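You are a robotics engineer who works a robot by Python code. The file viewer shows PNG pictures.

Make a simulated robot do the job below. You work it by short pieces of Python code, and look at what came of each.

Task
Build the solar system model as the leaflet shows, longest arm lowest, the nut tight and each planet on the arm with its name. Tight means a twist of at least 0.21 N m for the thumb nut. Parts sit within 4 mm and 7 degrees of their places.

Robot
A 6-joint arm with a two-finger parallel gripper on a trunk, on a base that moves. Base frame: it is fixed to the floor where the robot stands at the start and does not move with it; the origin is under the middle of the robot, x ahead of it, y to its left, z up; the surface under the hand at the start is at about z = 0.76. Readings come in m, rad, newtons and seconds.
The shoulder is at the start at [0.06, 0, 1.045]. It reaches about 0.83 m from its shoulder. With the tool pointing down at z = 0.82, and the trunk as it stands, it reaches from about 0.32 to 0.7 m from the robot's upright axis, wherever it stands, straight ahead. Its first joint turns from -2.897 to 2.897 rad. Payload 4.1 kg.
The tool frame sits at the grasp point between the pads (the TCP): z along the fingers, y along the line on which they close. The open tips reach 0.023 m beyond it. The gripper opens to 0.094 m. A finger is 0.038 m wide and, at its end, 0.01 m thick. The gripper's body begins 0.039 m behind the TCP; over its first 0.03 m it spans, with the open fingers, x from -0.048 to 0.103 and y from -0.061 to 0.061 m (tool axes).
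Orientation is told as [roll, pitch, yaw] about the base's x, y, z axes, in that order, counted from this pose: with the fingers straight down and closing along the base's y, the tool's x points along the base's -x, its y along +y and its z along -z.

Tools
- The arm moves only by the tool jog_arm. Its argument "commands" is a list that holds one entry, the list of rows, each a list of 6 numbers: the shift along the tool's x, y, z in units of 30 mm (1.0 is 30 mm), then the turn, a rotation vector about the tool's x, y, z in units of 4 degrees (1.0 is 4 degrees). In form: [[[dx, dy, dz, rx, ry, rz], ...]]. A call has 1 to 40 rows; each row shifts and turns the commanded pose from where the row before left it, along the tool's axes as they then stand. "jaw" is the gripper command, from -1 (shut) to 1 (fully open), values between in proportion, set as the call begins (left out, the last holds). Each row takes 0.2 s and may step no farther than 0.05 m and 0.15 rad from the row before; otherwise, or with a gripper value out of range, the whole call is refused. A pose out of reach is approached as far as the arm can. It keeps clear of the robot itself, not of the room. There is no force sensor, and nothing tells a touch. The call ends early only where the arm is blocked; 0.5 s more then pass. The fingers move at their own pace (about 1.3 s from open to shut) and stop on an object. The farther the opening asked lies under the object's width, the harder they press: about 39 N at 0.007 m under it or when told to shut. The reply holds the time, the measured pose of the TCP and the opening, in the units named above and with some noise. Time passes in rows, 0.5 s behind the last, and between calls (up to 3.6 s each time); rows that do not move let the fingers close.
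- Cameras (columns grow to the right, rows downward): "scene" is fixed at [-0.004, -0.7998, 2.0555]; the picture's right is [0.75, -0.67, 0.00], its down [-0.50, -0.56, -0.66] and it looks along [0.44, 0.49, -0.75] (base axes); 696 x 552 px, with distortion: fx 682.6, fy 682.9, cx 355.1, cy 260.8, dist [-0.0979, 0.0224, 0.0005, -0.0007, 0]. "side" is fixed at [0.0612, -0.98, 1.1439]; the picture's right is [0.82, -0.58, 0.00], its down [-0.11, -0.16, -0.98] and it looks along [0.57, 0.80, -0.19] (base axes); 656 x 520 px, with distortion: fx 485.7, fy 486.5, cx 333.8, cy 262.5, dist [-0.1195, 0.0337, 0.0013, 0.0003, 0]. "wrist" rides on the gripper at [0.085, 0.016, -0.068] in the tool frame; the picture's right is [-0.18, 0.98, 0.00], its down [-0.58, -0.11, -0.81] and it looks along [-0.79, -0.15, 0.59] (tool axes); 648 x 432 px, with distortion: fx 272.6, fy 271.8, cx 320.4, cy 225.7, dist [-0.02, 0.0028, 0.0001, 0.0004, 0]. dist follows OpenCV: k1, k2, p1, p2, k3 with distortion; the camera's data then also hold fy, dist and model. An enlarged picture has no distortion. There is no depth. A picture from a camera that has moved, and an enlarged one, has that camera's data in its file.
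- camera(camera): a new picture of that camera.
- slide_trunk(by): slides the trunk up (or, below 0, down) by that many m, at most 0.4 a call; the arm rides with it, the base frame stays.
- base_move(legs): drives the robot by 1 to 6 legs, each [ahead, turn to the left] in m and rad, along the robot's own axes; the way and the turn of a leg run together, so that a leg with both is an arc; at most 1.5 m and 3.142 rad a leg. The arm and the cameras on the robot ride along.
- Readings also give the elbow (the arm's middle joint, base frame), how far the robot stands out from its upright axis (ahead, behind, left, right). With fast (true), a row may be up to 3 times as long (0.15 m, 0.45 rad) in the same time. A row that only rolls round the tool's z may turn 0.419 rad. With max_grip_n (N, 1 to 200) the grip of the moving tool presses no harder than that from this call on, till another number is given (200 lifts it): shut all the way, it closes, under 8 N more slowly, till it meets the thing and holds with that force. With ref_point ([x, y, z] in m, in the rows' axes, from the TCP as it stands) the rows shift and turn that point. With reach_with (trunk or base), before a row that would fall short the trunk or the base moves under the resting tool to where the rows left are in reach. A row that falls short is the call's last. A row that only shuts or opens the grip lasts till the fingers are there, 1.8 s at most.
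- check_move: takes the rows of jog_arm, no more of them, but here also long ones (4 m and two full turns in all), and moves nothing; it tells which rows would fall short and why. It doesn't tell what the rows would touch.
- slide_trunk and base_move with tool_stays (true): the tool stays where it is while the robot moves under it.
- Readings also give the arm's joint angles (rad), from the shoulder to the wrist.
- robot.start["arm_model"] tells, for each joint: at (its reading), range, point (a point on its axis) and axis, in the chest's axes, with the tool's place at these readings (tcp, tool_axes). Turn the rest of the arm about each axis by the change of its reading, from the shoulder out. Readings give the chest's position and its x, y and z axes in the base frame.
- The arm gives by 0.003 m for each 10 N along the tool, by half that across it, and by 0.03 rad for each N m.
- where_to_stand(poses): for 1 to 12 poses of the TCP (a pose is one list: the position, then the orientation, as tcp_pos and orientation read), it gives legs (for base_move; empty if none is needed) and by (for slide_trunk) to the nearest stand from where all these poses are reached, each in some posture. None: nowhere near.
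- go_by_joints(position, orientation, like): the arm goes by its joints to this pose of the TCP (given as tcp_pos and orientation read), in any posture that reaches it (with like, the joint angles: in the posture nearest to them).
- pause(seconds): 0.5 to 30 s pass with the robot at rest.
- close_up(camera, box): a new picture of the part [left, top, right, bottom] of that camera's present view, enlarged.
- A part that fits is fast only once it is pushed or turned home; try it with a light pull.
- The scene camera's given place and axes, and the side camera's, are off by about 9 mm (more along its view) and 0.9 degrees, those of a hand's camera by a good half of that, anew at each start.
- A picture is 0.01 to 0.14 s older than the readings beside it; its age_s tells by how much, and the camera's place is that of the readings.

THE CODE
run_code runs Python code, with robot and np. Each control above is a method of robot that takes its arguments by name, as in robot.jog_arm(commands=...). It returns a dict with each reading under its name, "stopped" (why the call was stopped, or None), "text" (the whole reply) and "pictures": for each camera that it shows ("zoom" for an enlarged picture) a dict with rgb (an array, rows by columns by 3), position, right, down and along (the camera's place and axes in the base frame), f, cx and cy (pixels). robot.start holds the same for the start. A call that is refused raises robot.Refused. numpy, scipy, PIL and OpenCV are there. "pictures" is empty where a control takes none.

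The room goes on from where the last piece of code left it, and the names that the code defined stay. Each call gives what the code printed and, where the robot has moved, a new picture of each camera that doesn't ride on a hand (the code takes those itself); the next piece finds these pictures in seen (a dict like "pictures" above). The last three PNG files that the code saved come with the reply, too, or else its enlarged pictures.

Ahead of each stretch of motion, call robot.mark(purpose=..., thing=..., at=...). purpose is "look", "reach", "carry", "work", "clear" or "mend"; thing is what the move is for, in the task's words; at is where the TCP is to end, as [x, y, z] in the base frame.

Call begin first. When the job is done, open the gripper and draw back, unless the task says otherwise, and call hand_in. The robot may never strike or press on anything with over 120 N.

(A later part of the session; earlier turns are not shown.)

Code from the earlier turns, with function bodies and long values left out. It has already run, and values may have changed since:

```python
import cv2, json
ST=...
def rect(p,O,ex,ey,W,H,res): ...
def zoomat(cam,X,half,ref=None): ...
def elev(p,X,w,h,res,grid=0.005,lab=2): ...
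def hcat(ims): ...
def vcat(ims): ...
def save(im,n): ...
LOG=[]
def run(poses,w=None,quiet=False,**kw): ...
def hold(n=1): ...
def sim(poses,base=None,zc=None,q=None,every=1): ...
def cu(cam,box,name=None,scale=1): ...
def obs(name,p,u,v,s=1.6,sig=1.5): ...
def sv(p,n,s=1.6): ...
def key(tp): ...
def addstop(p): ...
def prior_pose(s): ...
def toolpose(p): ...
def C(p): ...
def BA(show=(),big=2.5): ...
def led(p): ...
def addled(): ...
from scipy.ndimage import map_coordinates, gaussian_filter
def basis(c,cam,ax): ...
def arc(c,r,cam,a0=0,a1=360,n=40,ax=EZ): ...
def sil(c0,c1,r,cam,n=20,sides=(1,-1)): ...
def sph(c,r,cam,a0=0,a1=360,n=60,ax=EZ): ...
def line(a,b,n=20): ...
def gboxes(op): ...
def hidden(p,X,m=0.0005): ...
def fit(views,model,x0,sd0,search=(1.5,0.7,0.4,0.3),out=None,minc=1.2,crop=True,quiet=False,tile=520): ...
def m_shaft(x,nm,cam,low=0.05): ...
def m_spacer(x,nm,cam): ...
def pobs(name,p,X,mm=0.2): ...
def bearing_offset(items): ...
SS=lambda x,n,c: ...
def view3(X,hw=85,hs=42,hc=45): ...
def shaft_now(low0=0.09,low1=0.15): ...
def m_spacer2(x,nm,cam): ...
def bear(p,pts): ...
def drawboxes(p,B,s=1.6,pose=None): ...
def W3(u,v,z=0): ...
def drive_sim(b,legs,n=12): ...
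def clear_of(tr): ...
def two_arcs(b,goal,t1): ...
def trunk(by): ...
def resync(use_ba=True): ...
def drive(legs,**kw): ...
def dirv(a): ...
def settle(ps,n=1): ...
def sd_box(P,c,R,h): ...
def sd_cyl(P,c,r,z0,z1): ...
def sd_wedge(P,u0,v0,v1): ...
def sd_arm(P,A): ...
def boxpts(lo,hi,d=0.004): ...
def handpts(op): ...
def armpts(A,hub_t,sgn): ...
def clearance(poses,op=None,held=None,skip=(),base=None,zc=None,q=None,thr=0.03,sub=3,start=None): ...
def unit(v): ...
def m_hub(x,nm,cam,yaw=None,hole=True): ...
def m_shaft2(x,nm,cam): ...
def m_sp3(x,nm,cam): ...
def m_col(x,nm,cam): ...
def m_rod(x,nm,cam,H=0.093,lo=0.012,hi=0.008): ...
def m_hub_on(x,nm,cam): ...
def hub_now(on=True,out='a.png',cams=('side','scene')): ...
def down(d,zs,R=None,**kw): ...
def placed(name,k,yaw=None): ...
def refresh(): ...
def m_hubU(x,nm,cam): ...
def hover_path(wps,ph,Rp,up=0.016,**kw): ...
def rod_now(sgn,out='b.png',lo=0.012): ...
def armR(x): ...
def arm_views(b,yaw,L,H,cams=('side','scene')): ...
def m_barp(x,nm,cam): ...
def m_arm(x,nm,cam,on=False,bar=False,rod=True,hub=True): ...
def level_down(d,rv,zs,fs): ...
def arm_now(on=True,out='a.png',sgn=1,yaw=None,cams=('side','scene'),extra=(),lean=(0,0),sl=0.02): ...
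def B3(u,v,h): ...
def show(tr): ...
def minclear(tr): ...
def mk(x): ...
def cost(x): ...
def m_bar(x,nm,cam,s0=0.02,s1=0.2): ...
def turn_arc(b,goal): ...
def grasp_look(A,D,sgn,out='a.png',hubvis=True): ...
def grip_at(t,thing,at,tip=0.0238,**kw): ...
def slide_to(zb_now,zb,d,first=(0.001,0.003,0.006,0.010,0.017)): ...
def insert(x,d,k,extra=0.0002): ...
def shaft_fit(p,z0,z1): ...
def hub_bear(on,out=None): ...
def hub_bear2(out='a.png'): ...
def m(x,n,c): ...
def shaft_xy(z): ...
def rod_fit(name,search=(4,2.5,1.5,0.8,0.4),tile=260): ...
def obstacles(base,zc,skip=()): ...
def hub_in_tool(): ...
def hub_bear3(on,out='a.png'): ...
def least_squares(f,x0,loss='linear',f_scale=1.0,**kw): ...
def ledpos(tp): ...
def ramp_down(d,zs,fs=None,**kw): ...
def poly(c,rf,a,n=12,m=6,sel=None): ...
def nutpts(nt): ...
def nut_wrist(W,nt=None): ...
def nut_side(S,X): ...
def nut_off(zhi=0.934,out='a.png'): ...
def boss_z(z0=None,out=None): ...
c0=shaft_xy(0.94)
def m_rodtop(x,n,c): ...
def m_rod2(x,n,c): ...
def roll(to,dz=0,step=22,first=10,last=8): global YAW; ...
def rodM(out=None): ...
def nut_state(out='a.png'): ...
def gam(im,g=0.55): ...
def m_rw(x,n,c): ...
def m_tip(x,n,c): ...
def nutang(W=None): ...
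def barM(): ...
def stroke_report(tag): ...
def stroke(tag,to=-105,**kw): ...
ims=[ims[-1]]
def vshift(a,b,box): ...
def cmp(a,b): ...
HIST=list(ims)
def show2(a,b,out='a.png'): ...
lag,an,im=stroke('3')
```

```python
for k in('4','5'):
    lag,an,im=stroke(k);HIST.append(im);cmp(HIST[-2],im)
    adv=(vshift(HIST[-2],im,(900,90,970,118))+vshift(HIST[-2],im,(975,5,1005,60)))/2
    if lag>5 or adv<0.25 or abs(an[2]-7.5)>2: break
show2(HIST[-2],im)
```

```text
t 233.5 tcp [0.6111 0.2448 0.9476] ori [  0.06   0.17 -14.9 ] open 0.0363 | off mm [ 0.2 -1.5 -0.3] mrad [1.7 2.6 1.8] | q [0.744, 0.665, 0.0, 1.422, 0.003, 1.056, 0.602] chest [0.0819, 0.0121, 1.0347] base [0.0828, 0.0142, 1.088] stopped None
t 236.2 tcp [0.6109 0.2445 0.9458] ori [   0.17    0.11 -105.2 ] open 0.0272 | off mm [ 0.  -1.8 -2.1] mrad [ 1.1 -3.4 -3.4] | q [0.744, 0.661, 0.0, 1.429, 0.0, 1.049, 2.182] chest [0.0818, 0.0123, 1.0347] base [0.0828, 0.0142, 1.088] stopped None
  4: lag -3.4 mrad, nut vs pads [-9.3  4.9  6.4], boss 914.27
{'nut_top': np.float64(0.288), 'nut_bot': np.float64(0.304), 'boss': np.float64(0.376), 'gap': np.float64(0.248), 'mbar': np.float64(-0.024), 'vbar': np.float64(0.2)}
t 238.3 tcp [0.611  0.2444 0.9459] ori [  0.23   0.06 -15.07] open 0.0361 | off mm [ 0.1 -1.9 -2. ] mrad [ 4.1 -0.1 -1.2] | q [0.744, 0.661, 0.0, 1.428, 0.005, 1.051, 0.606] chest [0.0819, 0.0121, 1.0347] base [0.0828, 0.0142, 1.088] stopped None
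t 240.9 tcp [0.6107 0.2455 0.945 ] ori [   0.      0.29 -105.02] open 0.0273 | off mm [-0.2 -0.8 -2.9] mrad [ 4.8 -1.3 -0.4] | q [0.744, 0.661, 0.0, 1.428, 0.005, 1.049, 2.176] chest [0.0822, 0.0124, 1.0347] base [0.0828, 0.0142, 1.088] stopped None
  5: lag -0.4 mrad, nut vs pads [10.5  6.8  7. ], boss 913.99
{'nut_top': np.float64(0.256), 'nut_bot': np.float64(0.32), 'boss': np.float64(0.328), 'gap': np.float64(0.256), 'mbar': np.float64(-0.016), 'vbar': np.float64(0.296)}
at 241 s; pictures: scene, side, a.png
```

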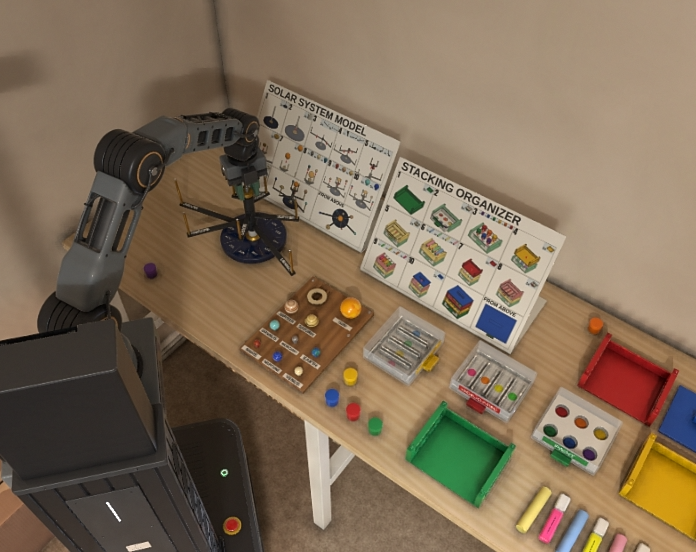

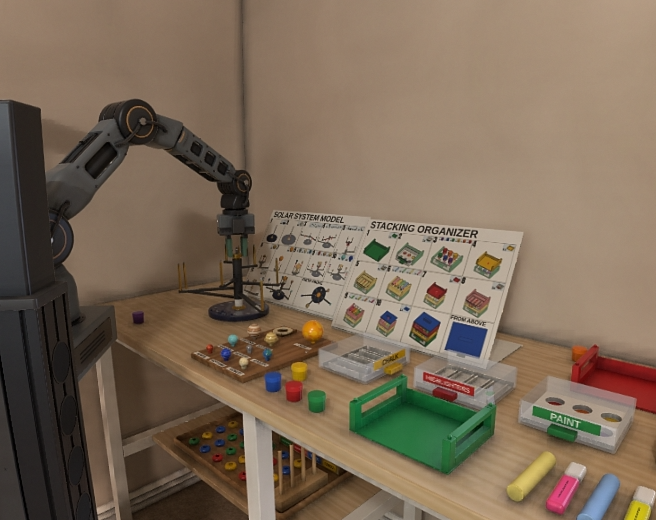

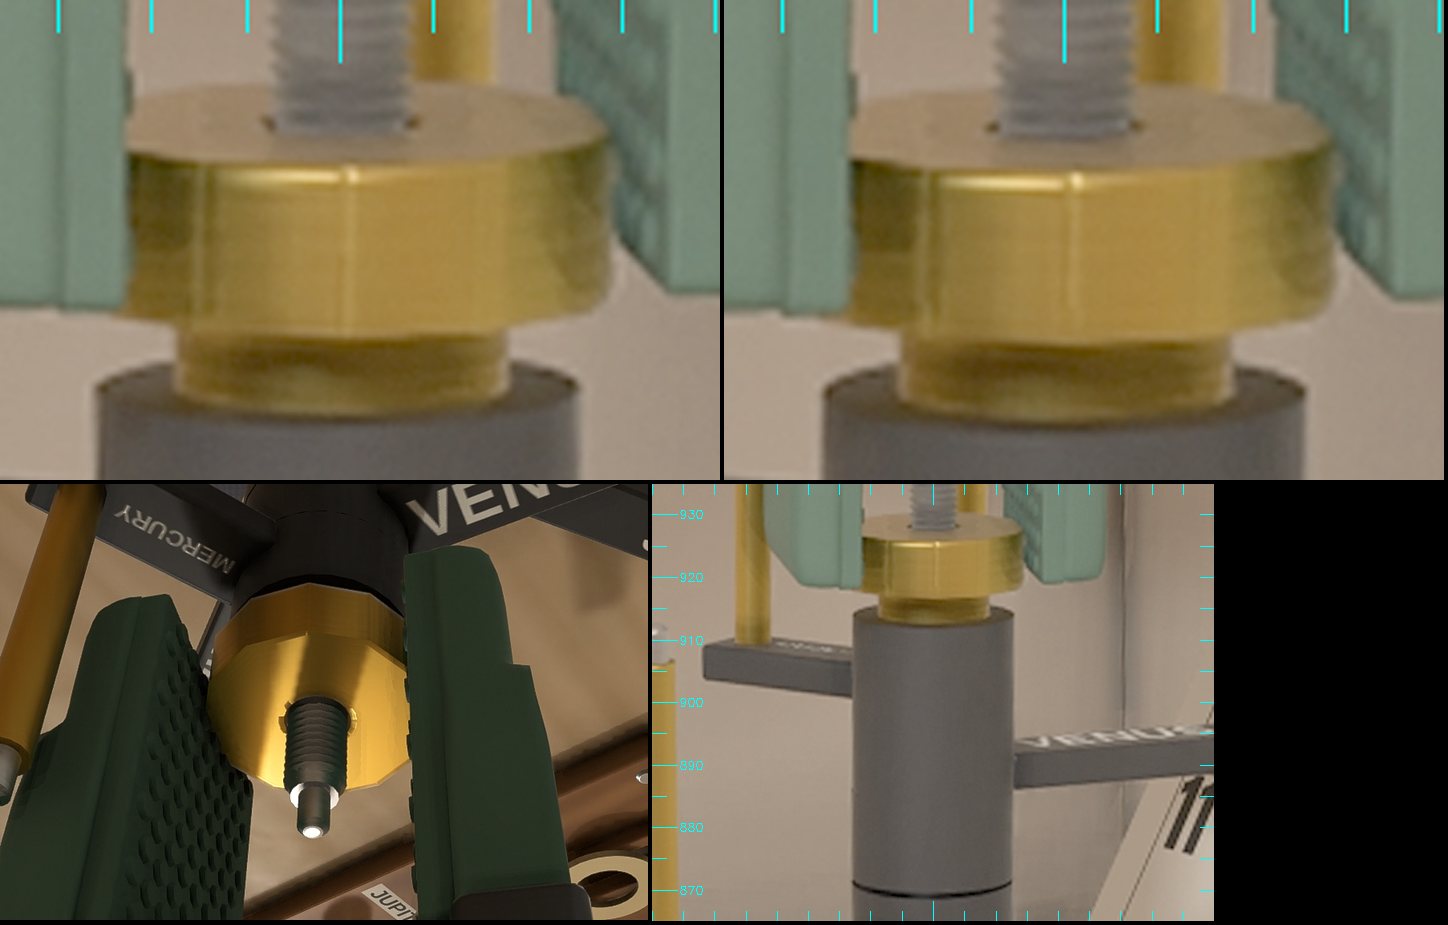

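```python
def stroke(tag,to=-103,frm=-13,dz=0,**kw):
    run(hold(1)+roll(frm,dz=dz,step=22,first=14,last=12),w=0.036)
    run(hold(1)+roll(to,step=20,first=12,last=9),w=0,**kw)
    return stroke_report(tag)
for k in('6','7'):
    lag,an,im=stroke(k,dz=-0.0006 if k=='6' else 0);HIST.append(im);cmp(HIST[-2],im)
    adv=(vshift(HIST[-2],im,(900,90,970,118))+vshift(HIST[-2],im,(975,5,1005,60)))/2
    if lag>4 or adv<0.25 or abs(an[2]-5)>2: break
show2(HIST[-2],im)
```

```text
t 243.0 tcp [0.6107 0.2454 0.946 ] ori [  0.06   0.23 -12.89] open 0.0362 | off mm [-0.2 -0.9 -1.3] mrad [1.9 3.7 1.9] | q [0.744, 0.667, 0.0, 1.422, 0.003, 1.054, 0.567] chest [0.0818, 0.012, 1.0347] base [0.0828, 0.0142, 1.088] stopped None
t 246.0 tcp [0.6103 0.2456 0.9463] ori [   0.29    0.17 -103.19] open 0.0272 | off mm [-0.6 -0.7 -1. ] mrad [ 1.8 -5.5 -3.3] | q [0.742, 0.661, 0.0, 1.431, 0.002, 1.045, 2.147] chest [0.0821, 0.0122, 1.0347] base [0.0828, 0.0142, 1.088] stopped None
  6: lag -3.3 mrad, nut vs pads [-9.4  3.1  3.7], boss 912.89
{'nut_top': np.float64(0.28), 'nut_bot': np.float64(0.312), 'boss': np.float64(0.288), 'gap': np.float64(0.296), 'mbar': np.float64(0.44), 'vbar': np.float64(0.272)}
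t 248.7 tcp [0.6112 0.2455 0.9469] ori [  0.17  -0.11 -13.12] open 0.0364 | off mm [ 0.3 -0.8 -0.4] mrad [ 2.5 -2.6 -2.1] | q [0.744, 0.663, 0.0, 1.424, 0.002, 1.051, 0.574] chest [0.0819, 0.0121, 1.0347] base [0.0828, 0.0142, 1.088] stopped None
t 251.4 tcp [0.6104 0.2446 0.9455] ori [   0.06    0.29 -103.08] open 0.0273 | off mm [-0.5 -1.7 -1.8] mrad [ 4.6 -2.1 -1.3] | q [0.744, 0.661, 0.0, 1.429, 0.003, 1.047, 2.143] chest [0.0818, 0.0121, 1.0347] base [0.0828, 0.0142, 1.088] stopped None
  7: lag -1.3 mrad, nut vs pads [-11.7   3.6  11.8], boss 912.62
{'nut_top': np.float64(0.296), 'nut_bot': np.float64(0.344), 'boss': np.float64(0.352), 'gap': np.float64(0.24), 'mbar': np.float64(0.44), 'vbar': np.float64(0.368)}
at 251 s; pictures: scene, side, a.png
```

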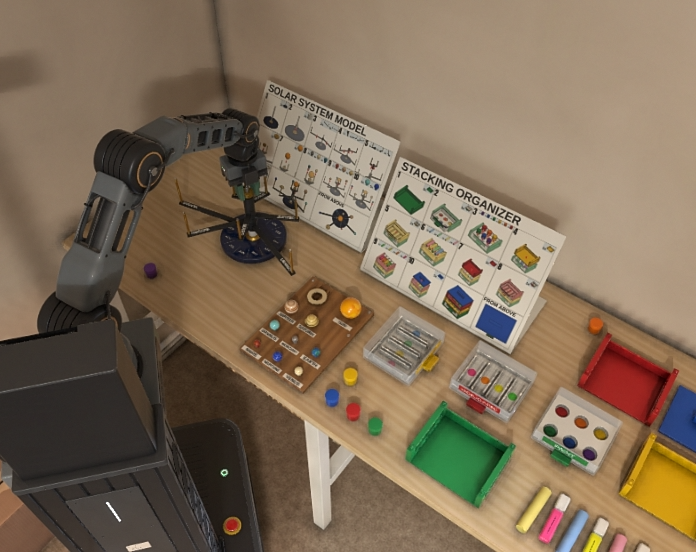

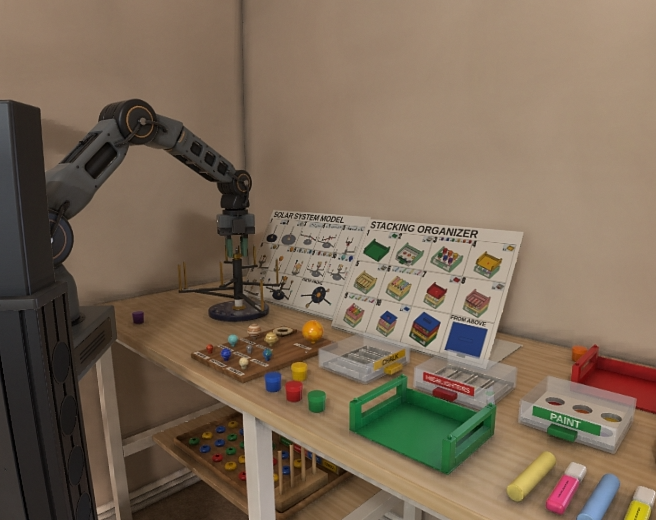

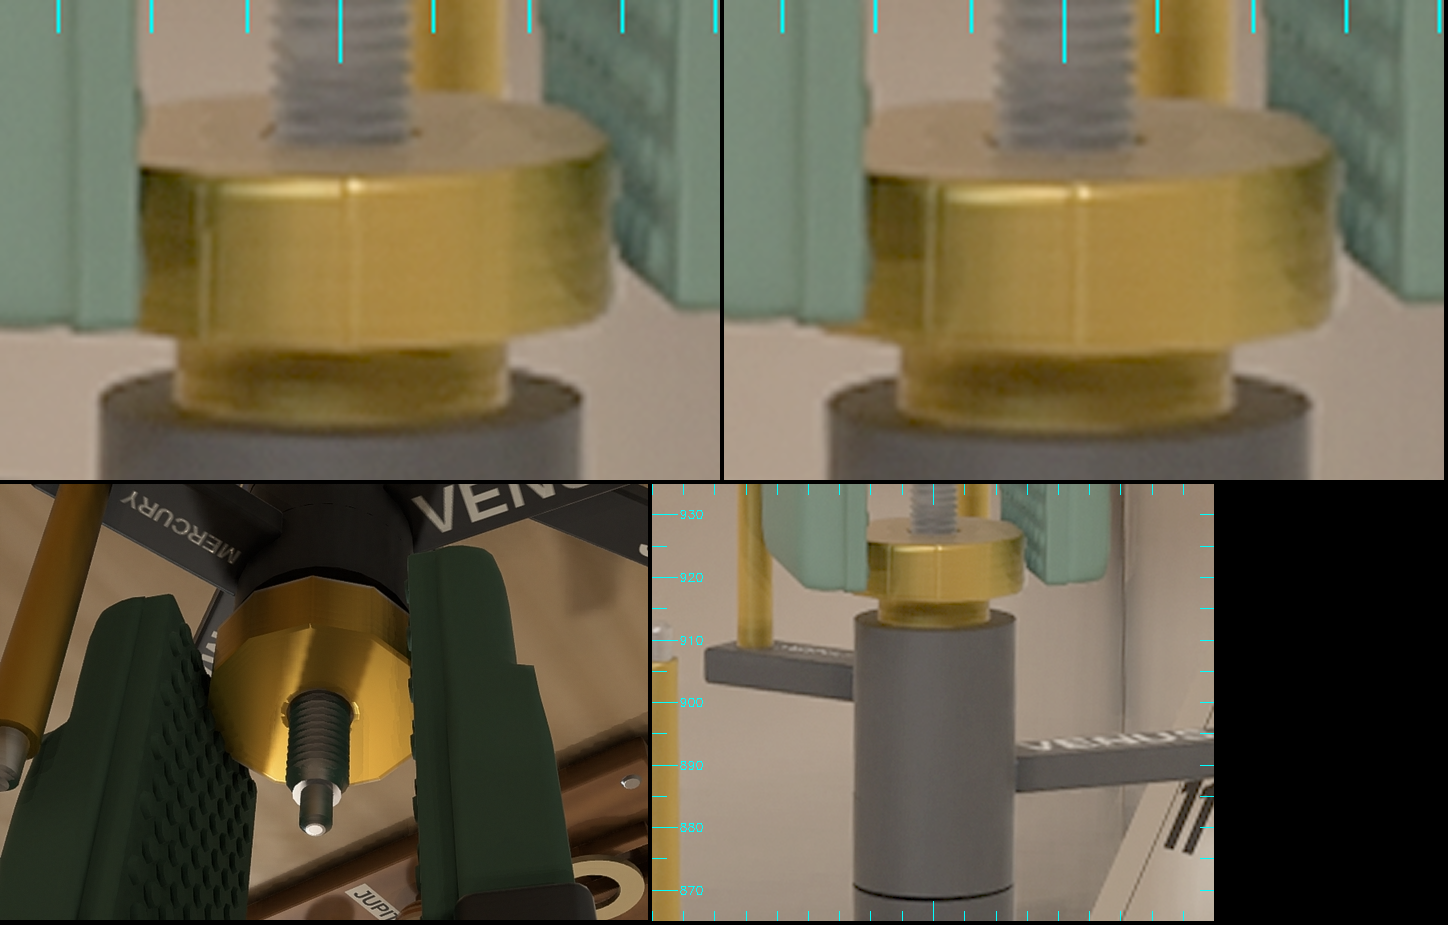

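```python
def stackpic(out='a.png'):
    save(hcat([gam(elev(zoomat('side',np.r_[c0,z],25),np.r_[c0,z],0.05,0.07,0.0001)) for z in(0.895,0.84,0.795)]),out)
stackpic()
Q=zoomat('scene',np.r_[c0,0.85],70);save(gam(Q['rgb']),'b.png')
```

```text
at 251 s; pictures: a.png, b.png
```

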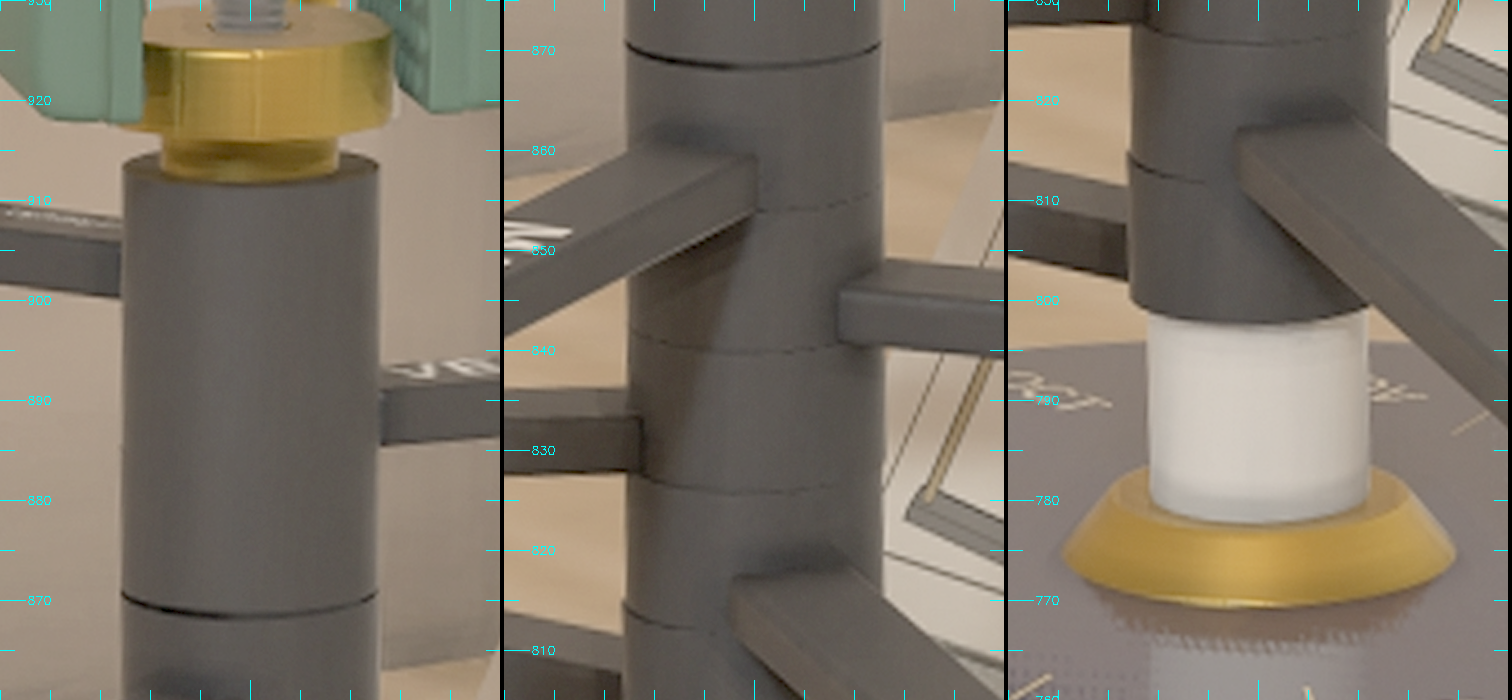

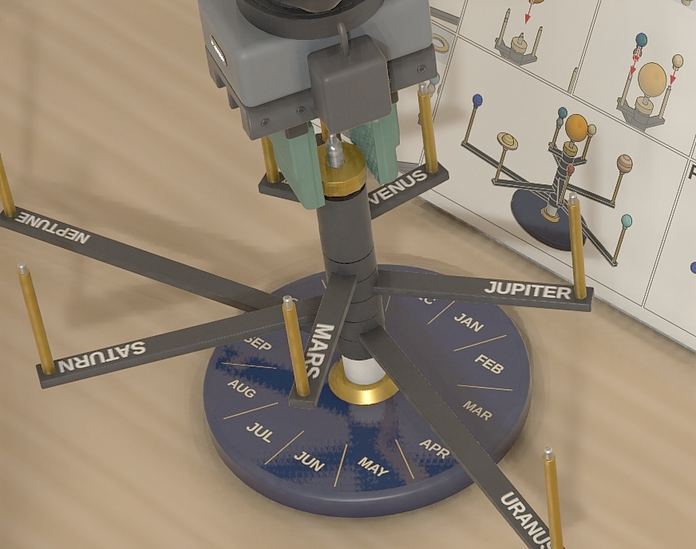

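```python
for k in('8','9'):
    lag,an,im=stroke(k,dz=-0.0004);HIST.append(im);cmp(HIST[-2],im)
    adv=(vshift(HIST[-2],im,(900,90,970,118))+vshift(HIST[-2],im,(975,5,1005,60)))/2
    if lag>4 or adv<0.25: break
show2(HIST[-2],im)
```

```text
t 253.7 tcp [0.6107 0.2446 0.9452] ori [  0.17   0.23 -12.83] open 0.0361 | off mm [-0.2 -1.7 -1.7] mrad [3.8 3.2 2.9] | q [0.744, 0.665, 0.0, 1.424, 0.005, 1.054, 0.567] chest [0.0819, 0.0121, 1.0347] base [0.0828, 0.0142, 1.088] stopped None
t 256.8 tcp [0.6109 0.246  0.9454] ori [   0.      0.17 -102.96] open 0.0269 | off mm [ 0.  -0.3 -1.5] mrad [ 2.9 -0.7  0.7] | q [0.742, 0.663, 0.0, 1.428, 0.005, 1.047, 2.14] chest [0.082, 0.0122, 1.0347] base [0.0827, 0.0142, 1.086] stopped None
  8: lag 0.7 mrad, nut vs pads [14.7  6.1  6.5], boss 913.02
{'nut_top': np.float64(0.232), 'nut_bot': np.float64(0.376), 'boss': np.float64(0.296), 'gap': np.float64(0.176), 'mbar': np.float64(0.4), 'vbar': np.float64(0.288)}
t 259.7 tcp [0.6109 0.2458 0.9455] ori [  0.     0.11 -12.95] open 0.0364 | off mm [ 0.  -0.5 -1. ] mrad [0.4 1.9 0.9] | q [0.742, 0.665, 0.0, 1.424, 0.002, 1.052, 0.572] chest [0.0819, 0.0121, 1.0347] base [0.0828, 0.0142, 1.088] stopped None
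t 262.4 tcp [0.6109 0.2462 0.9451] ori [   0.11    0.17 -103.02] open 0.0272 | off mm [ 0.  -0.1 -1.4] mrad [ 2.5 -2.6 -0.3] | q [0.742, 0.665, 0.0, 1.428, 0.0, 1.047, 2.145] chest [0.0819, 0.0125, 1.0347] base [0.0828, 0.0142, 1.088] stopped None
  9: lag -0.3 mrad, nut vs pads [-13.5   6.5   7.2], boss 912.72
{'nut_top': np.float64(0.24), 'nut_bot': np.float64(0.184), 'boss': np.float64(0.336), 'gap': np.float64(-0.0), 'mbar': np.float64(0.376), 'vbar': np.float64(0.264)}
at 262 s; pictures: scene, side, a.png
```

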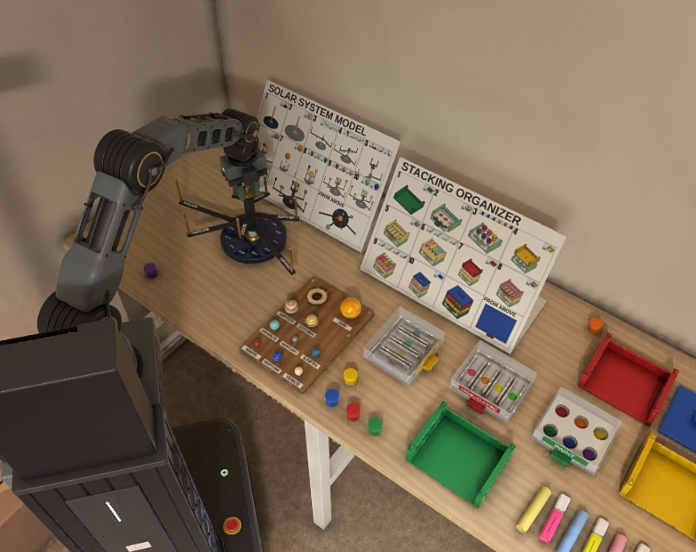

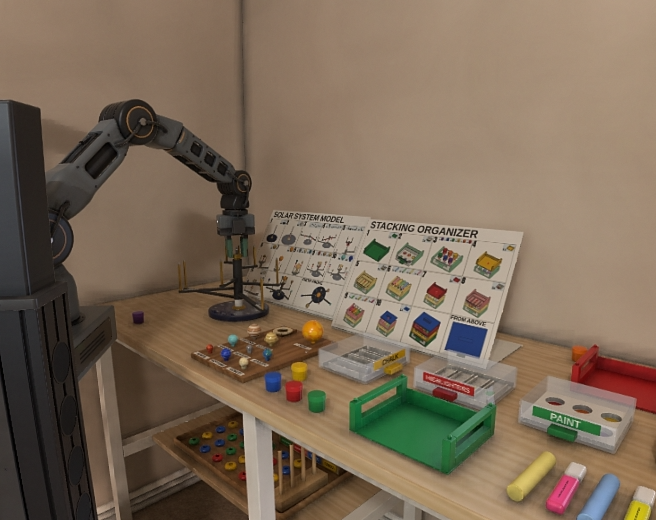

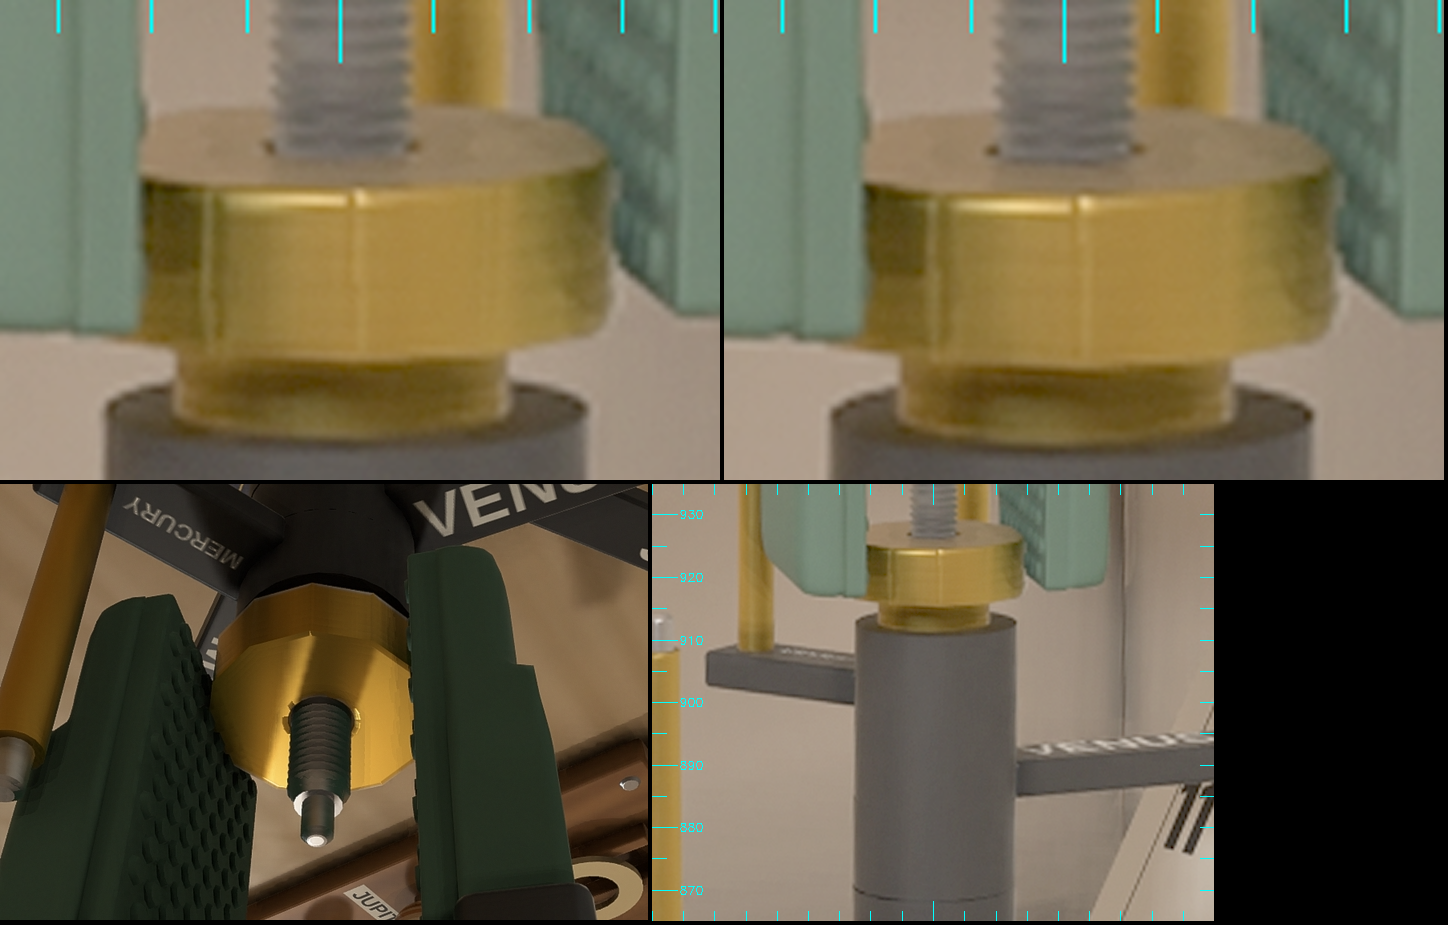

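```python
run(hold(1)+roll(-13,dz=-0.0003,step=22,first=14,last=12),w=0.036)
run(hold(1)+roll(-103,step=15,first=10,last=7),w=0)
lag,an,im=stroke_report('10');HIST.append(im);cmp(HIST[-2],im);show2(HIST[-2],im)
```

```text
t 264.4 tcp [0.6112 0.2457 0.9452] ori [  0.17   0.   -12.95] open 0.0364 | off mm [ 0.3 -0.6 -1. ] mrad [ 2.9 -0.7  0.9] | q [0.744, 0.665, 0.0, 1.424, 0.003, 1.049, 0.569] chest [0.0819, 0.0121, 1.0347] base [0.0828, 0.0142, 1.088] stopped None
t 267.3 tcp [0.6099 0.2464 0.9432] ori [   0.11    0.06 -103.19] open 0.0271 | off mm [-1.   0.1 -3. ] mrad [ 0.5 -2.2 -3.3] | q [0.742, 0.663, 0.0, 1.429, 0.0, 1.045, 2.145] chest [0.0818, 0.0121, 1.0347] base [0.0827, 0.0142, 1.088] stopped None
  10: lag -3.3 mrad, nut vs pads [-12.  -10.4   7.7], boss 912.46
{'nut_top': np.float64(0.224), 'nut_bot': np.float64(0.408), 'boss': np.float64(0.32), 'gap': np.float64(0.408), 'mbar': np.float64(0.392), 'vbar': np.float64(0.264)}
at 267 s; pictures: scene, side, a.png
```

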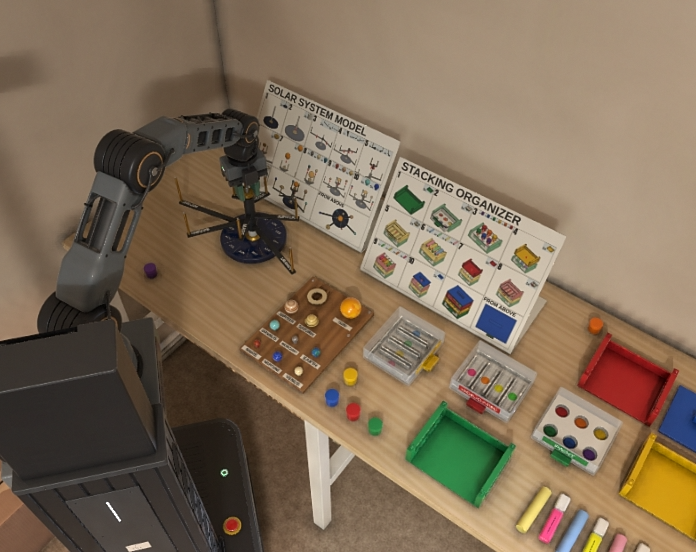

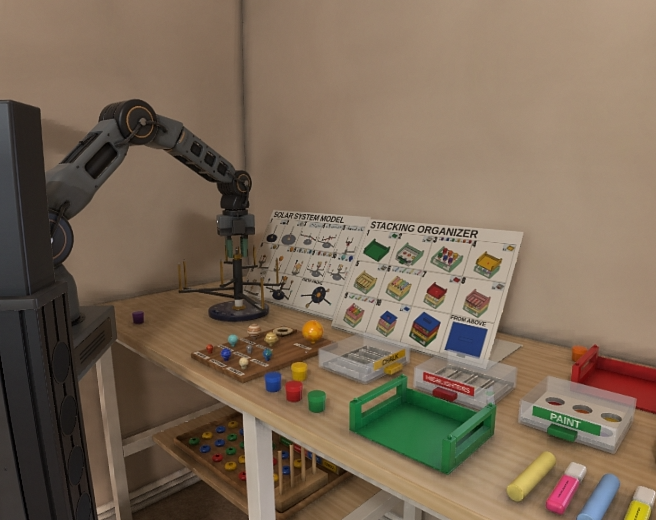

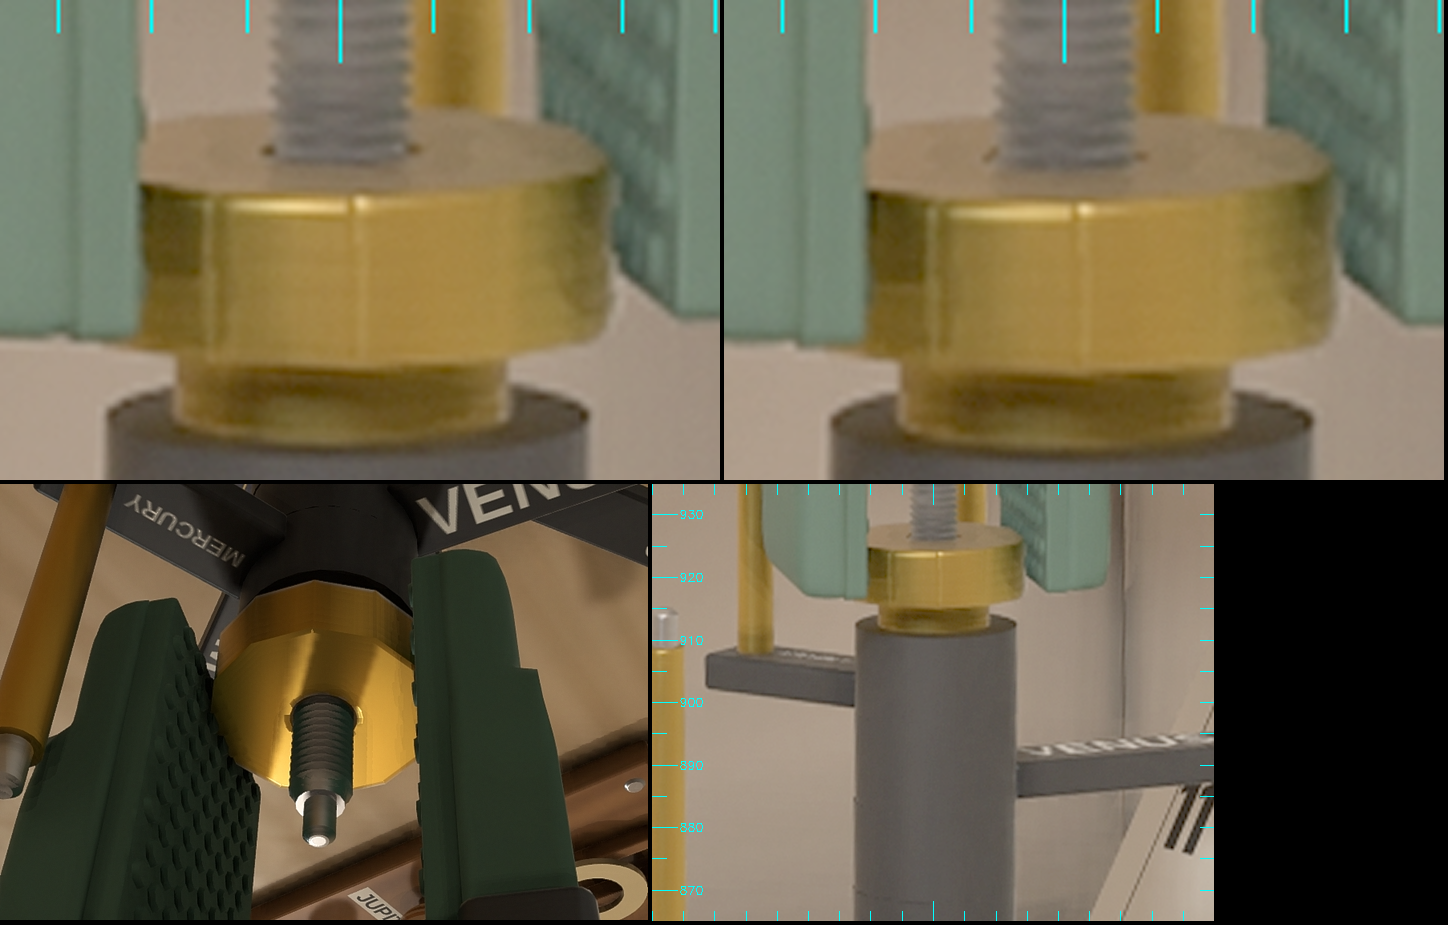

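```python
run(hold(1)+roll(-13,dz=-0.0003,step=22,first=14,last=12),w=0.036)
run(hold(1)+roll(-103,step=15,first=10,last=7),w=0)
lag,an,im=stroke_report('11');HIST.append(im);cmp(HIST[-2],im);show2(HIST[-2],im);stackpic('b.png')
```

```text
t 269.2 tcp [0.6103 0.2467 0.9428] ori [  0.17   0.   -12.72] open 0.0365 | off mm [-0.6  0.4 -3.1] mrad [ 2.9 -0.7  4.9] | q [0.744, 0.665, 0.0, 1.428, 0.003, 1.045, 0.564] chest [0.0818, 0.0121, 1.0347] base [0.0828, 0.0142, 1.088] stopped None
t 272.1 tcp [0.6104 0.2455 0.9429] ori [   0.29    0.17 -102.9 ] open 0.0273 | off mm [-0.5 -0.8 -3. ] mrad [ 1.8 -5.5  1.7] | q [0.742, 0.663, 0.0, 1.431, 0.0, 1.042, 2.143] chest [0.082, 0.0125, 1.0347] base [0.0828, 0.0142, 1.088] stopped None
  11: lag 1.7 mrad, nut vs pads [-8.5  7.2  6.1], boss 912.19
{'nut_top': np.float64(0.232), 'nut_bot': np.float64(0.128), 'boss': np.float64(0.288), 'gap': np.float64(-0.552), 'mbar': np.float64(0.24), 'vbar': np.float64(0.192)}
at 272 s; pictures: scene, side, a.png, b.png
```

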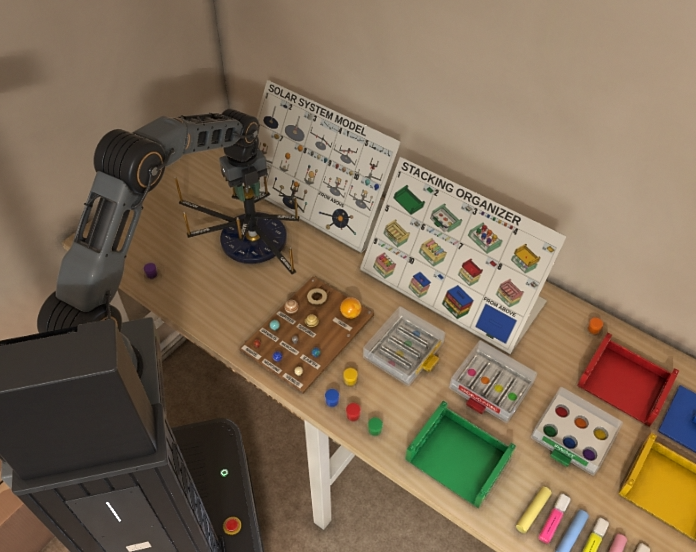

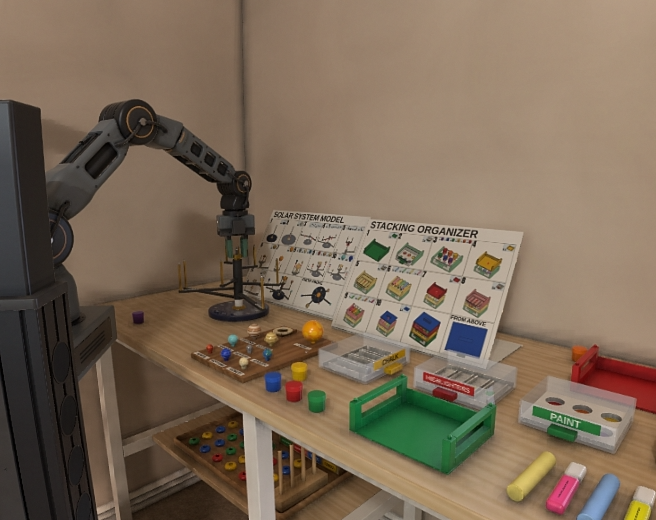

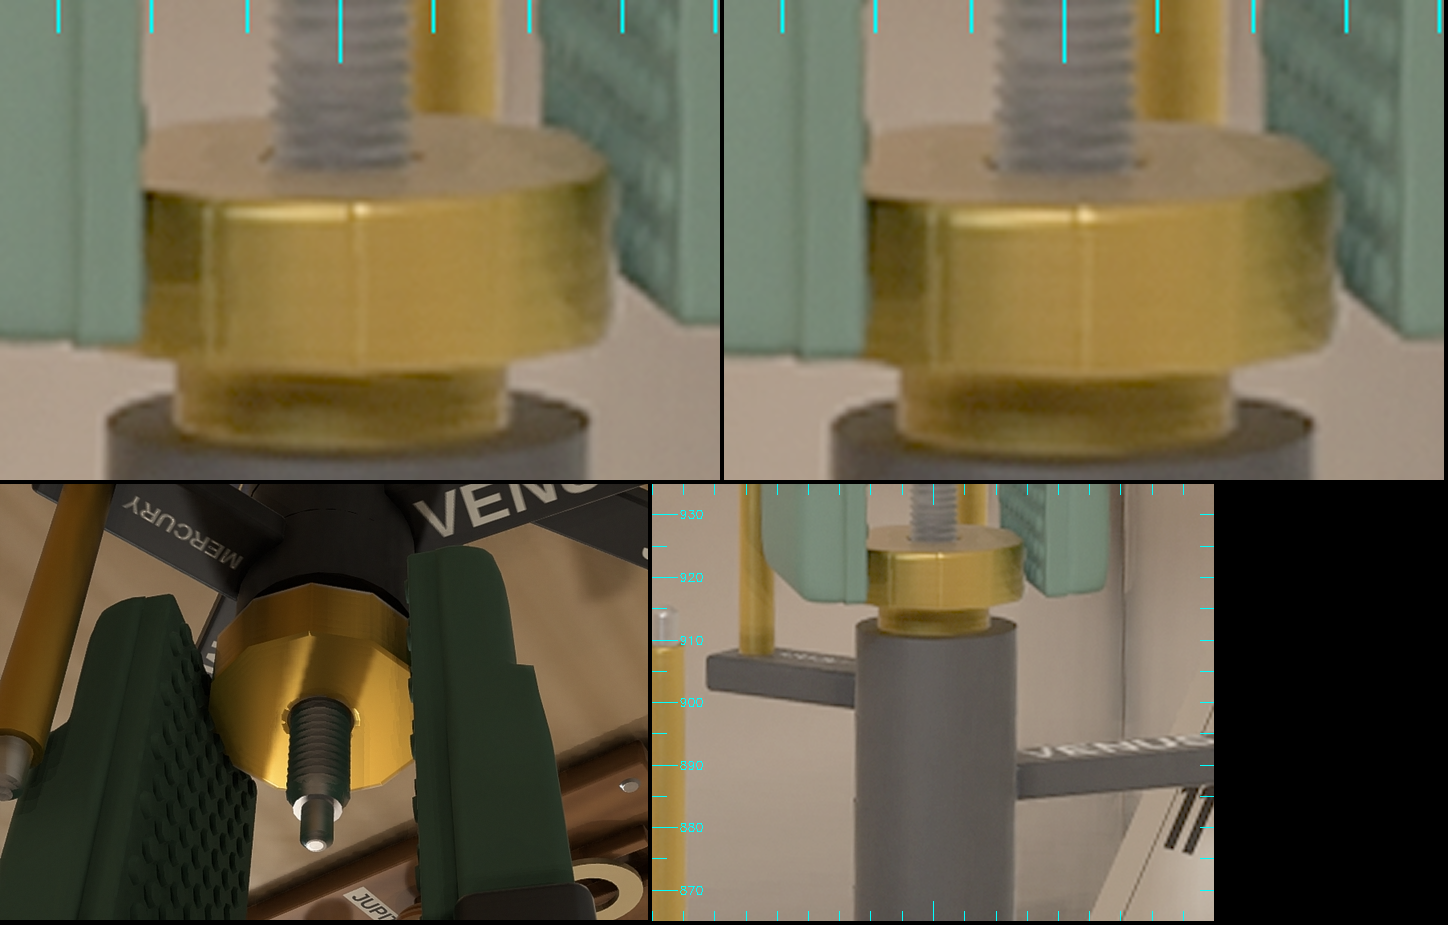

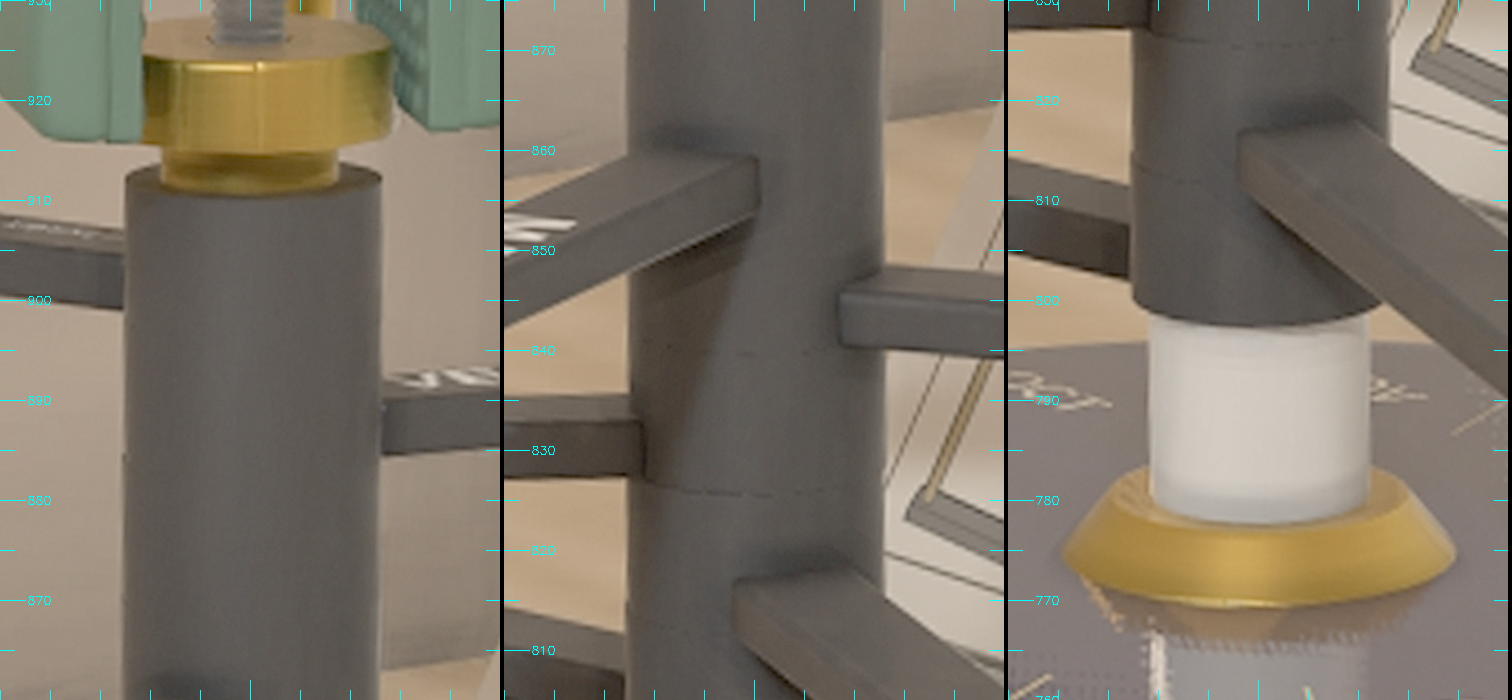

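```python
run(hold(1)+roll(-13,step=22,first=14,last=12),w=0.036)
run(hold(1)+roll(-103,step=15,first=10,last=7),w=0)
lag,an,im=stroke_report('12');HIST.append(im);cmp(HIST[-2],im);show2(HIST[-2],im)
```

```text
t 274.1 tcp [0.6109 0.2442 0.9437] ori [  0.34   0.   -13.01] open 0.0363 | off mm [ 0.  -2.1 -2.2] mrad [ 5.8 -1.4 -0.1] | q [0.745, 0.665, 0.0, 1.428, 0.005, 1.047, 0.565] chest [0.0819, 0.0121, 1.0347] base [0.0828, 0.0143, 1.088] stopped None
t 277.1 tcp [0.6105 0.2443 0.9439] ori [  -0.23    0.   -103.02] open 0.0293 | off mm [-0.4 -2.  -2. ] mrad [ 0.9  3.9 -0.3] | q [0.744, 0.667, 0.0, 1.424, 0.002, 1.054, 2.142] chest [0.0818, 0.0121, 1.0347] base [0.0827, 0.0142, 1.086] stopped None
  12: lag -0.3 mrad, nut vs pads [-5.2 14.1 -5.4], boss 911.29
{'nut_top': np.float64(0.72), 'nut_bot': np.float64(0.208), 'boss': np.float64(0.232), 'gap': np.float64(0.016), 'mbar': np.float64(0.008), 'vbar': np.float64(0.392)}
at 277 s; pictures: scene, side, a.png
```

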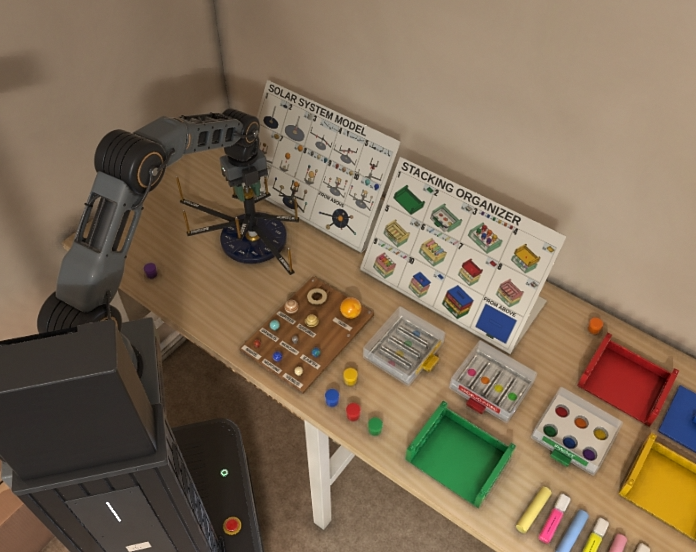

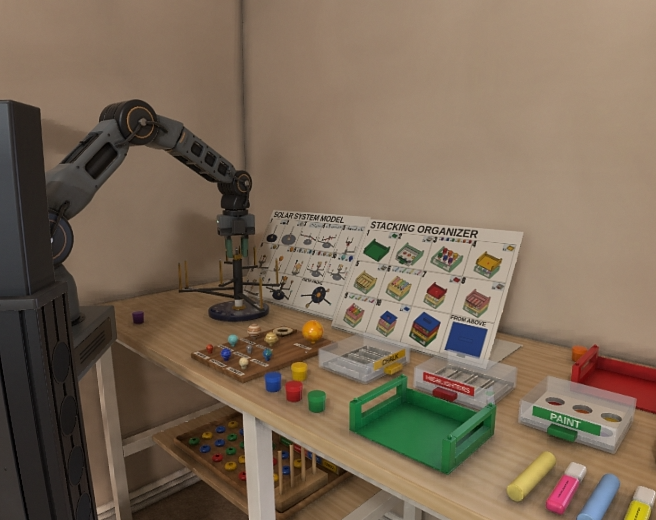

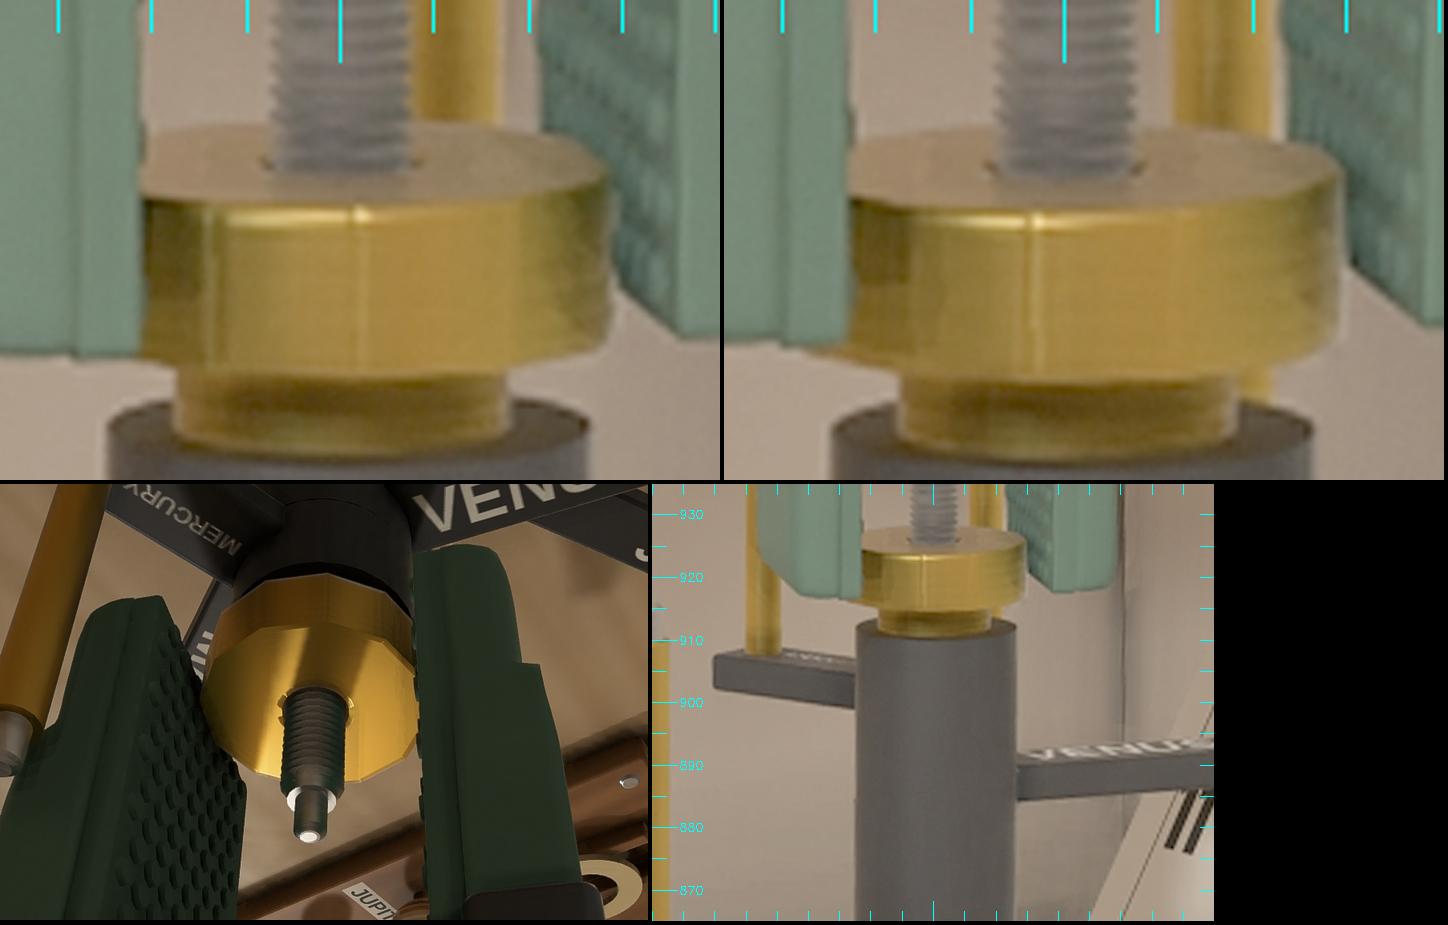

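```python
Qn=zoomat('scene',np.r_[c0,0.85],70)
def disc(Q):
    return rect(Q,np.r_[c0+[-0.09,0.09],0.7725],np.array([1.,0,0]),np.array([0,-1.,0]),720,720,0.00025)
d0,d1=disc(Q),disc(Qn)
save(hcat([gam(d0),gam(d1)]),'a.png')
def polar(im): return cv2.warpPolar(im.astype(np.float32).mean(2),(360,3600),(360,360),360,cv2.WARP_POLAR_LINEAR+cv2.INTER_LINEAR)
P0,P1=polar(d0)[:,200:320],polar(d1)[:,200:320]
for a0,a1 in((0,500),(600,1000),(1000,1400),(1400,1900)):
    f=lambda P:P-gaussian_filter(P,(20,5))
    sc=[(np.clip(f(P0)[a0:a1],0,None)*np.clip(np.roll(f(P1),-s,0)[a0:a1],0,None)).sum() for s in range(-60,61)];print(a0,(np.argmax(sc)-60)/10)
save(hcat([gam(Q['rgb']),gam(Qn['rgb'])]),'b.png')
```

```text
0 0.0
600 0.0
1000 0.0
1400 0.0
at 277 s; pictures: a.png, b.png
```

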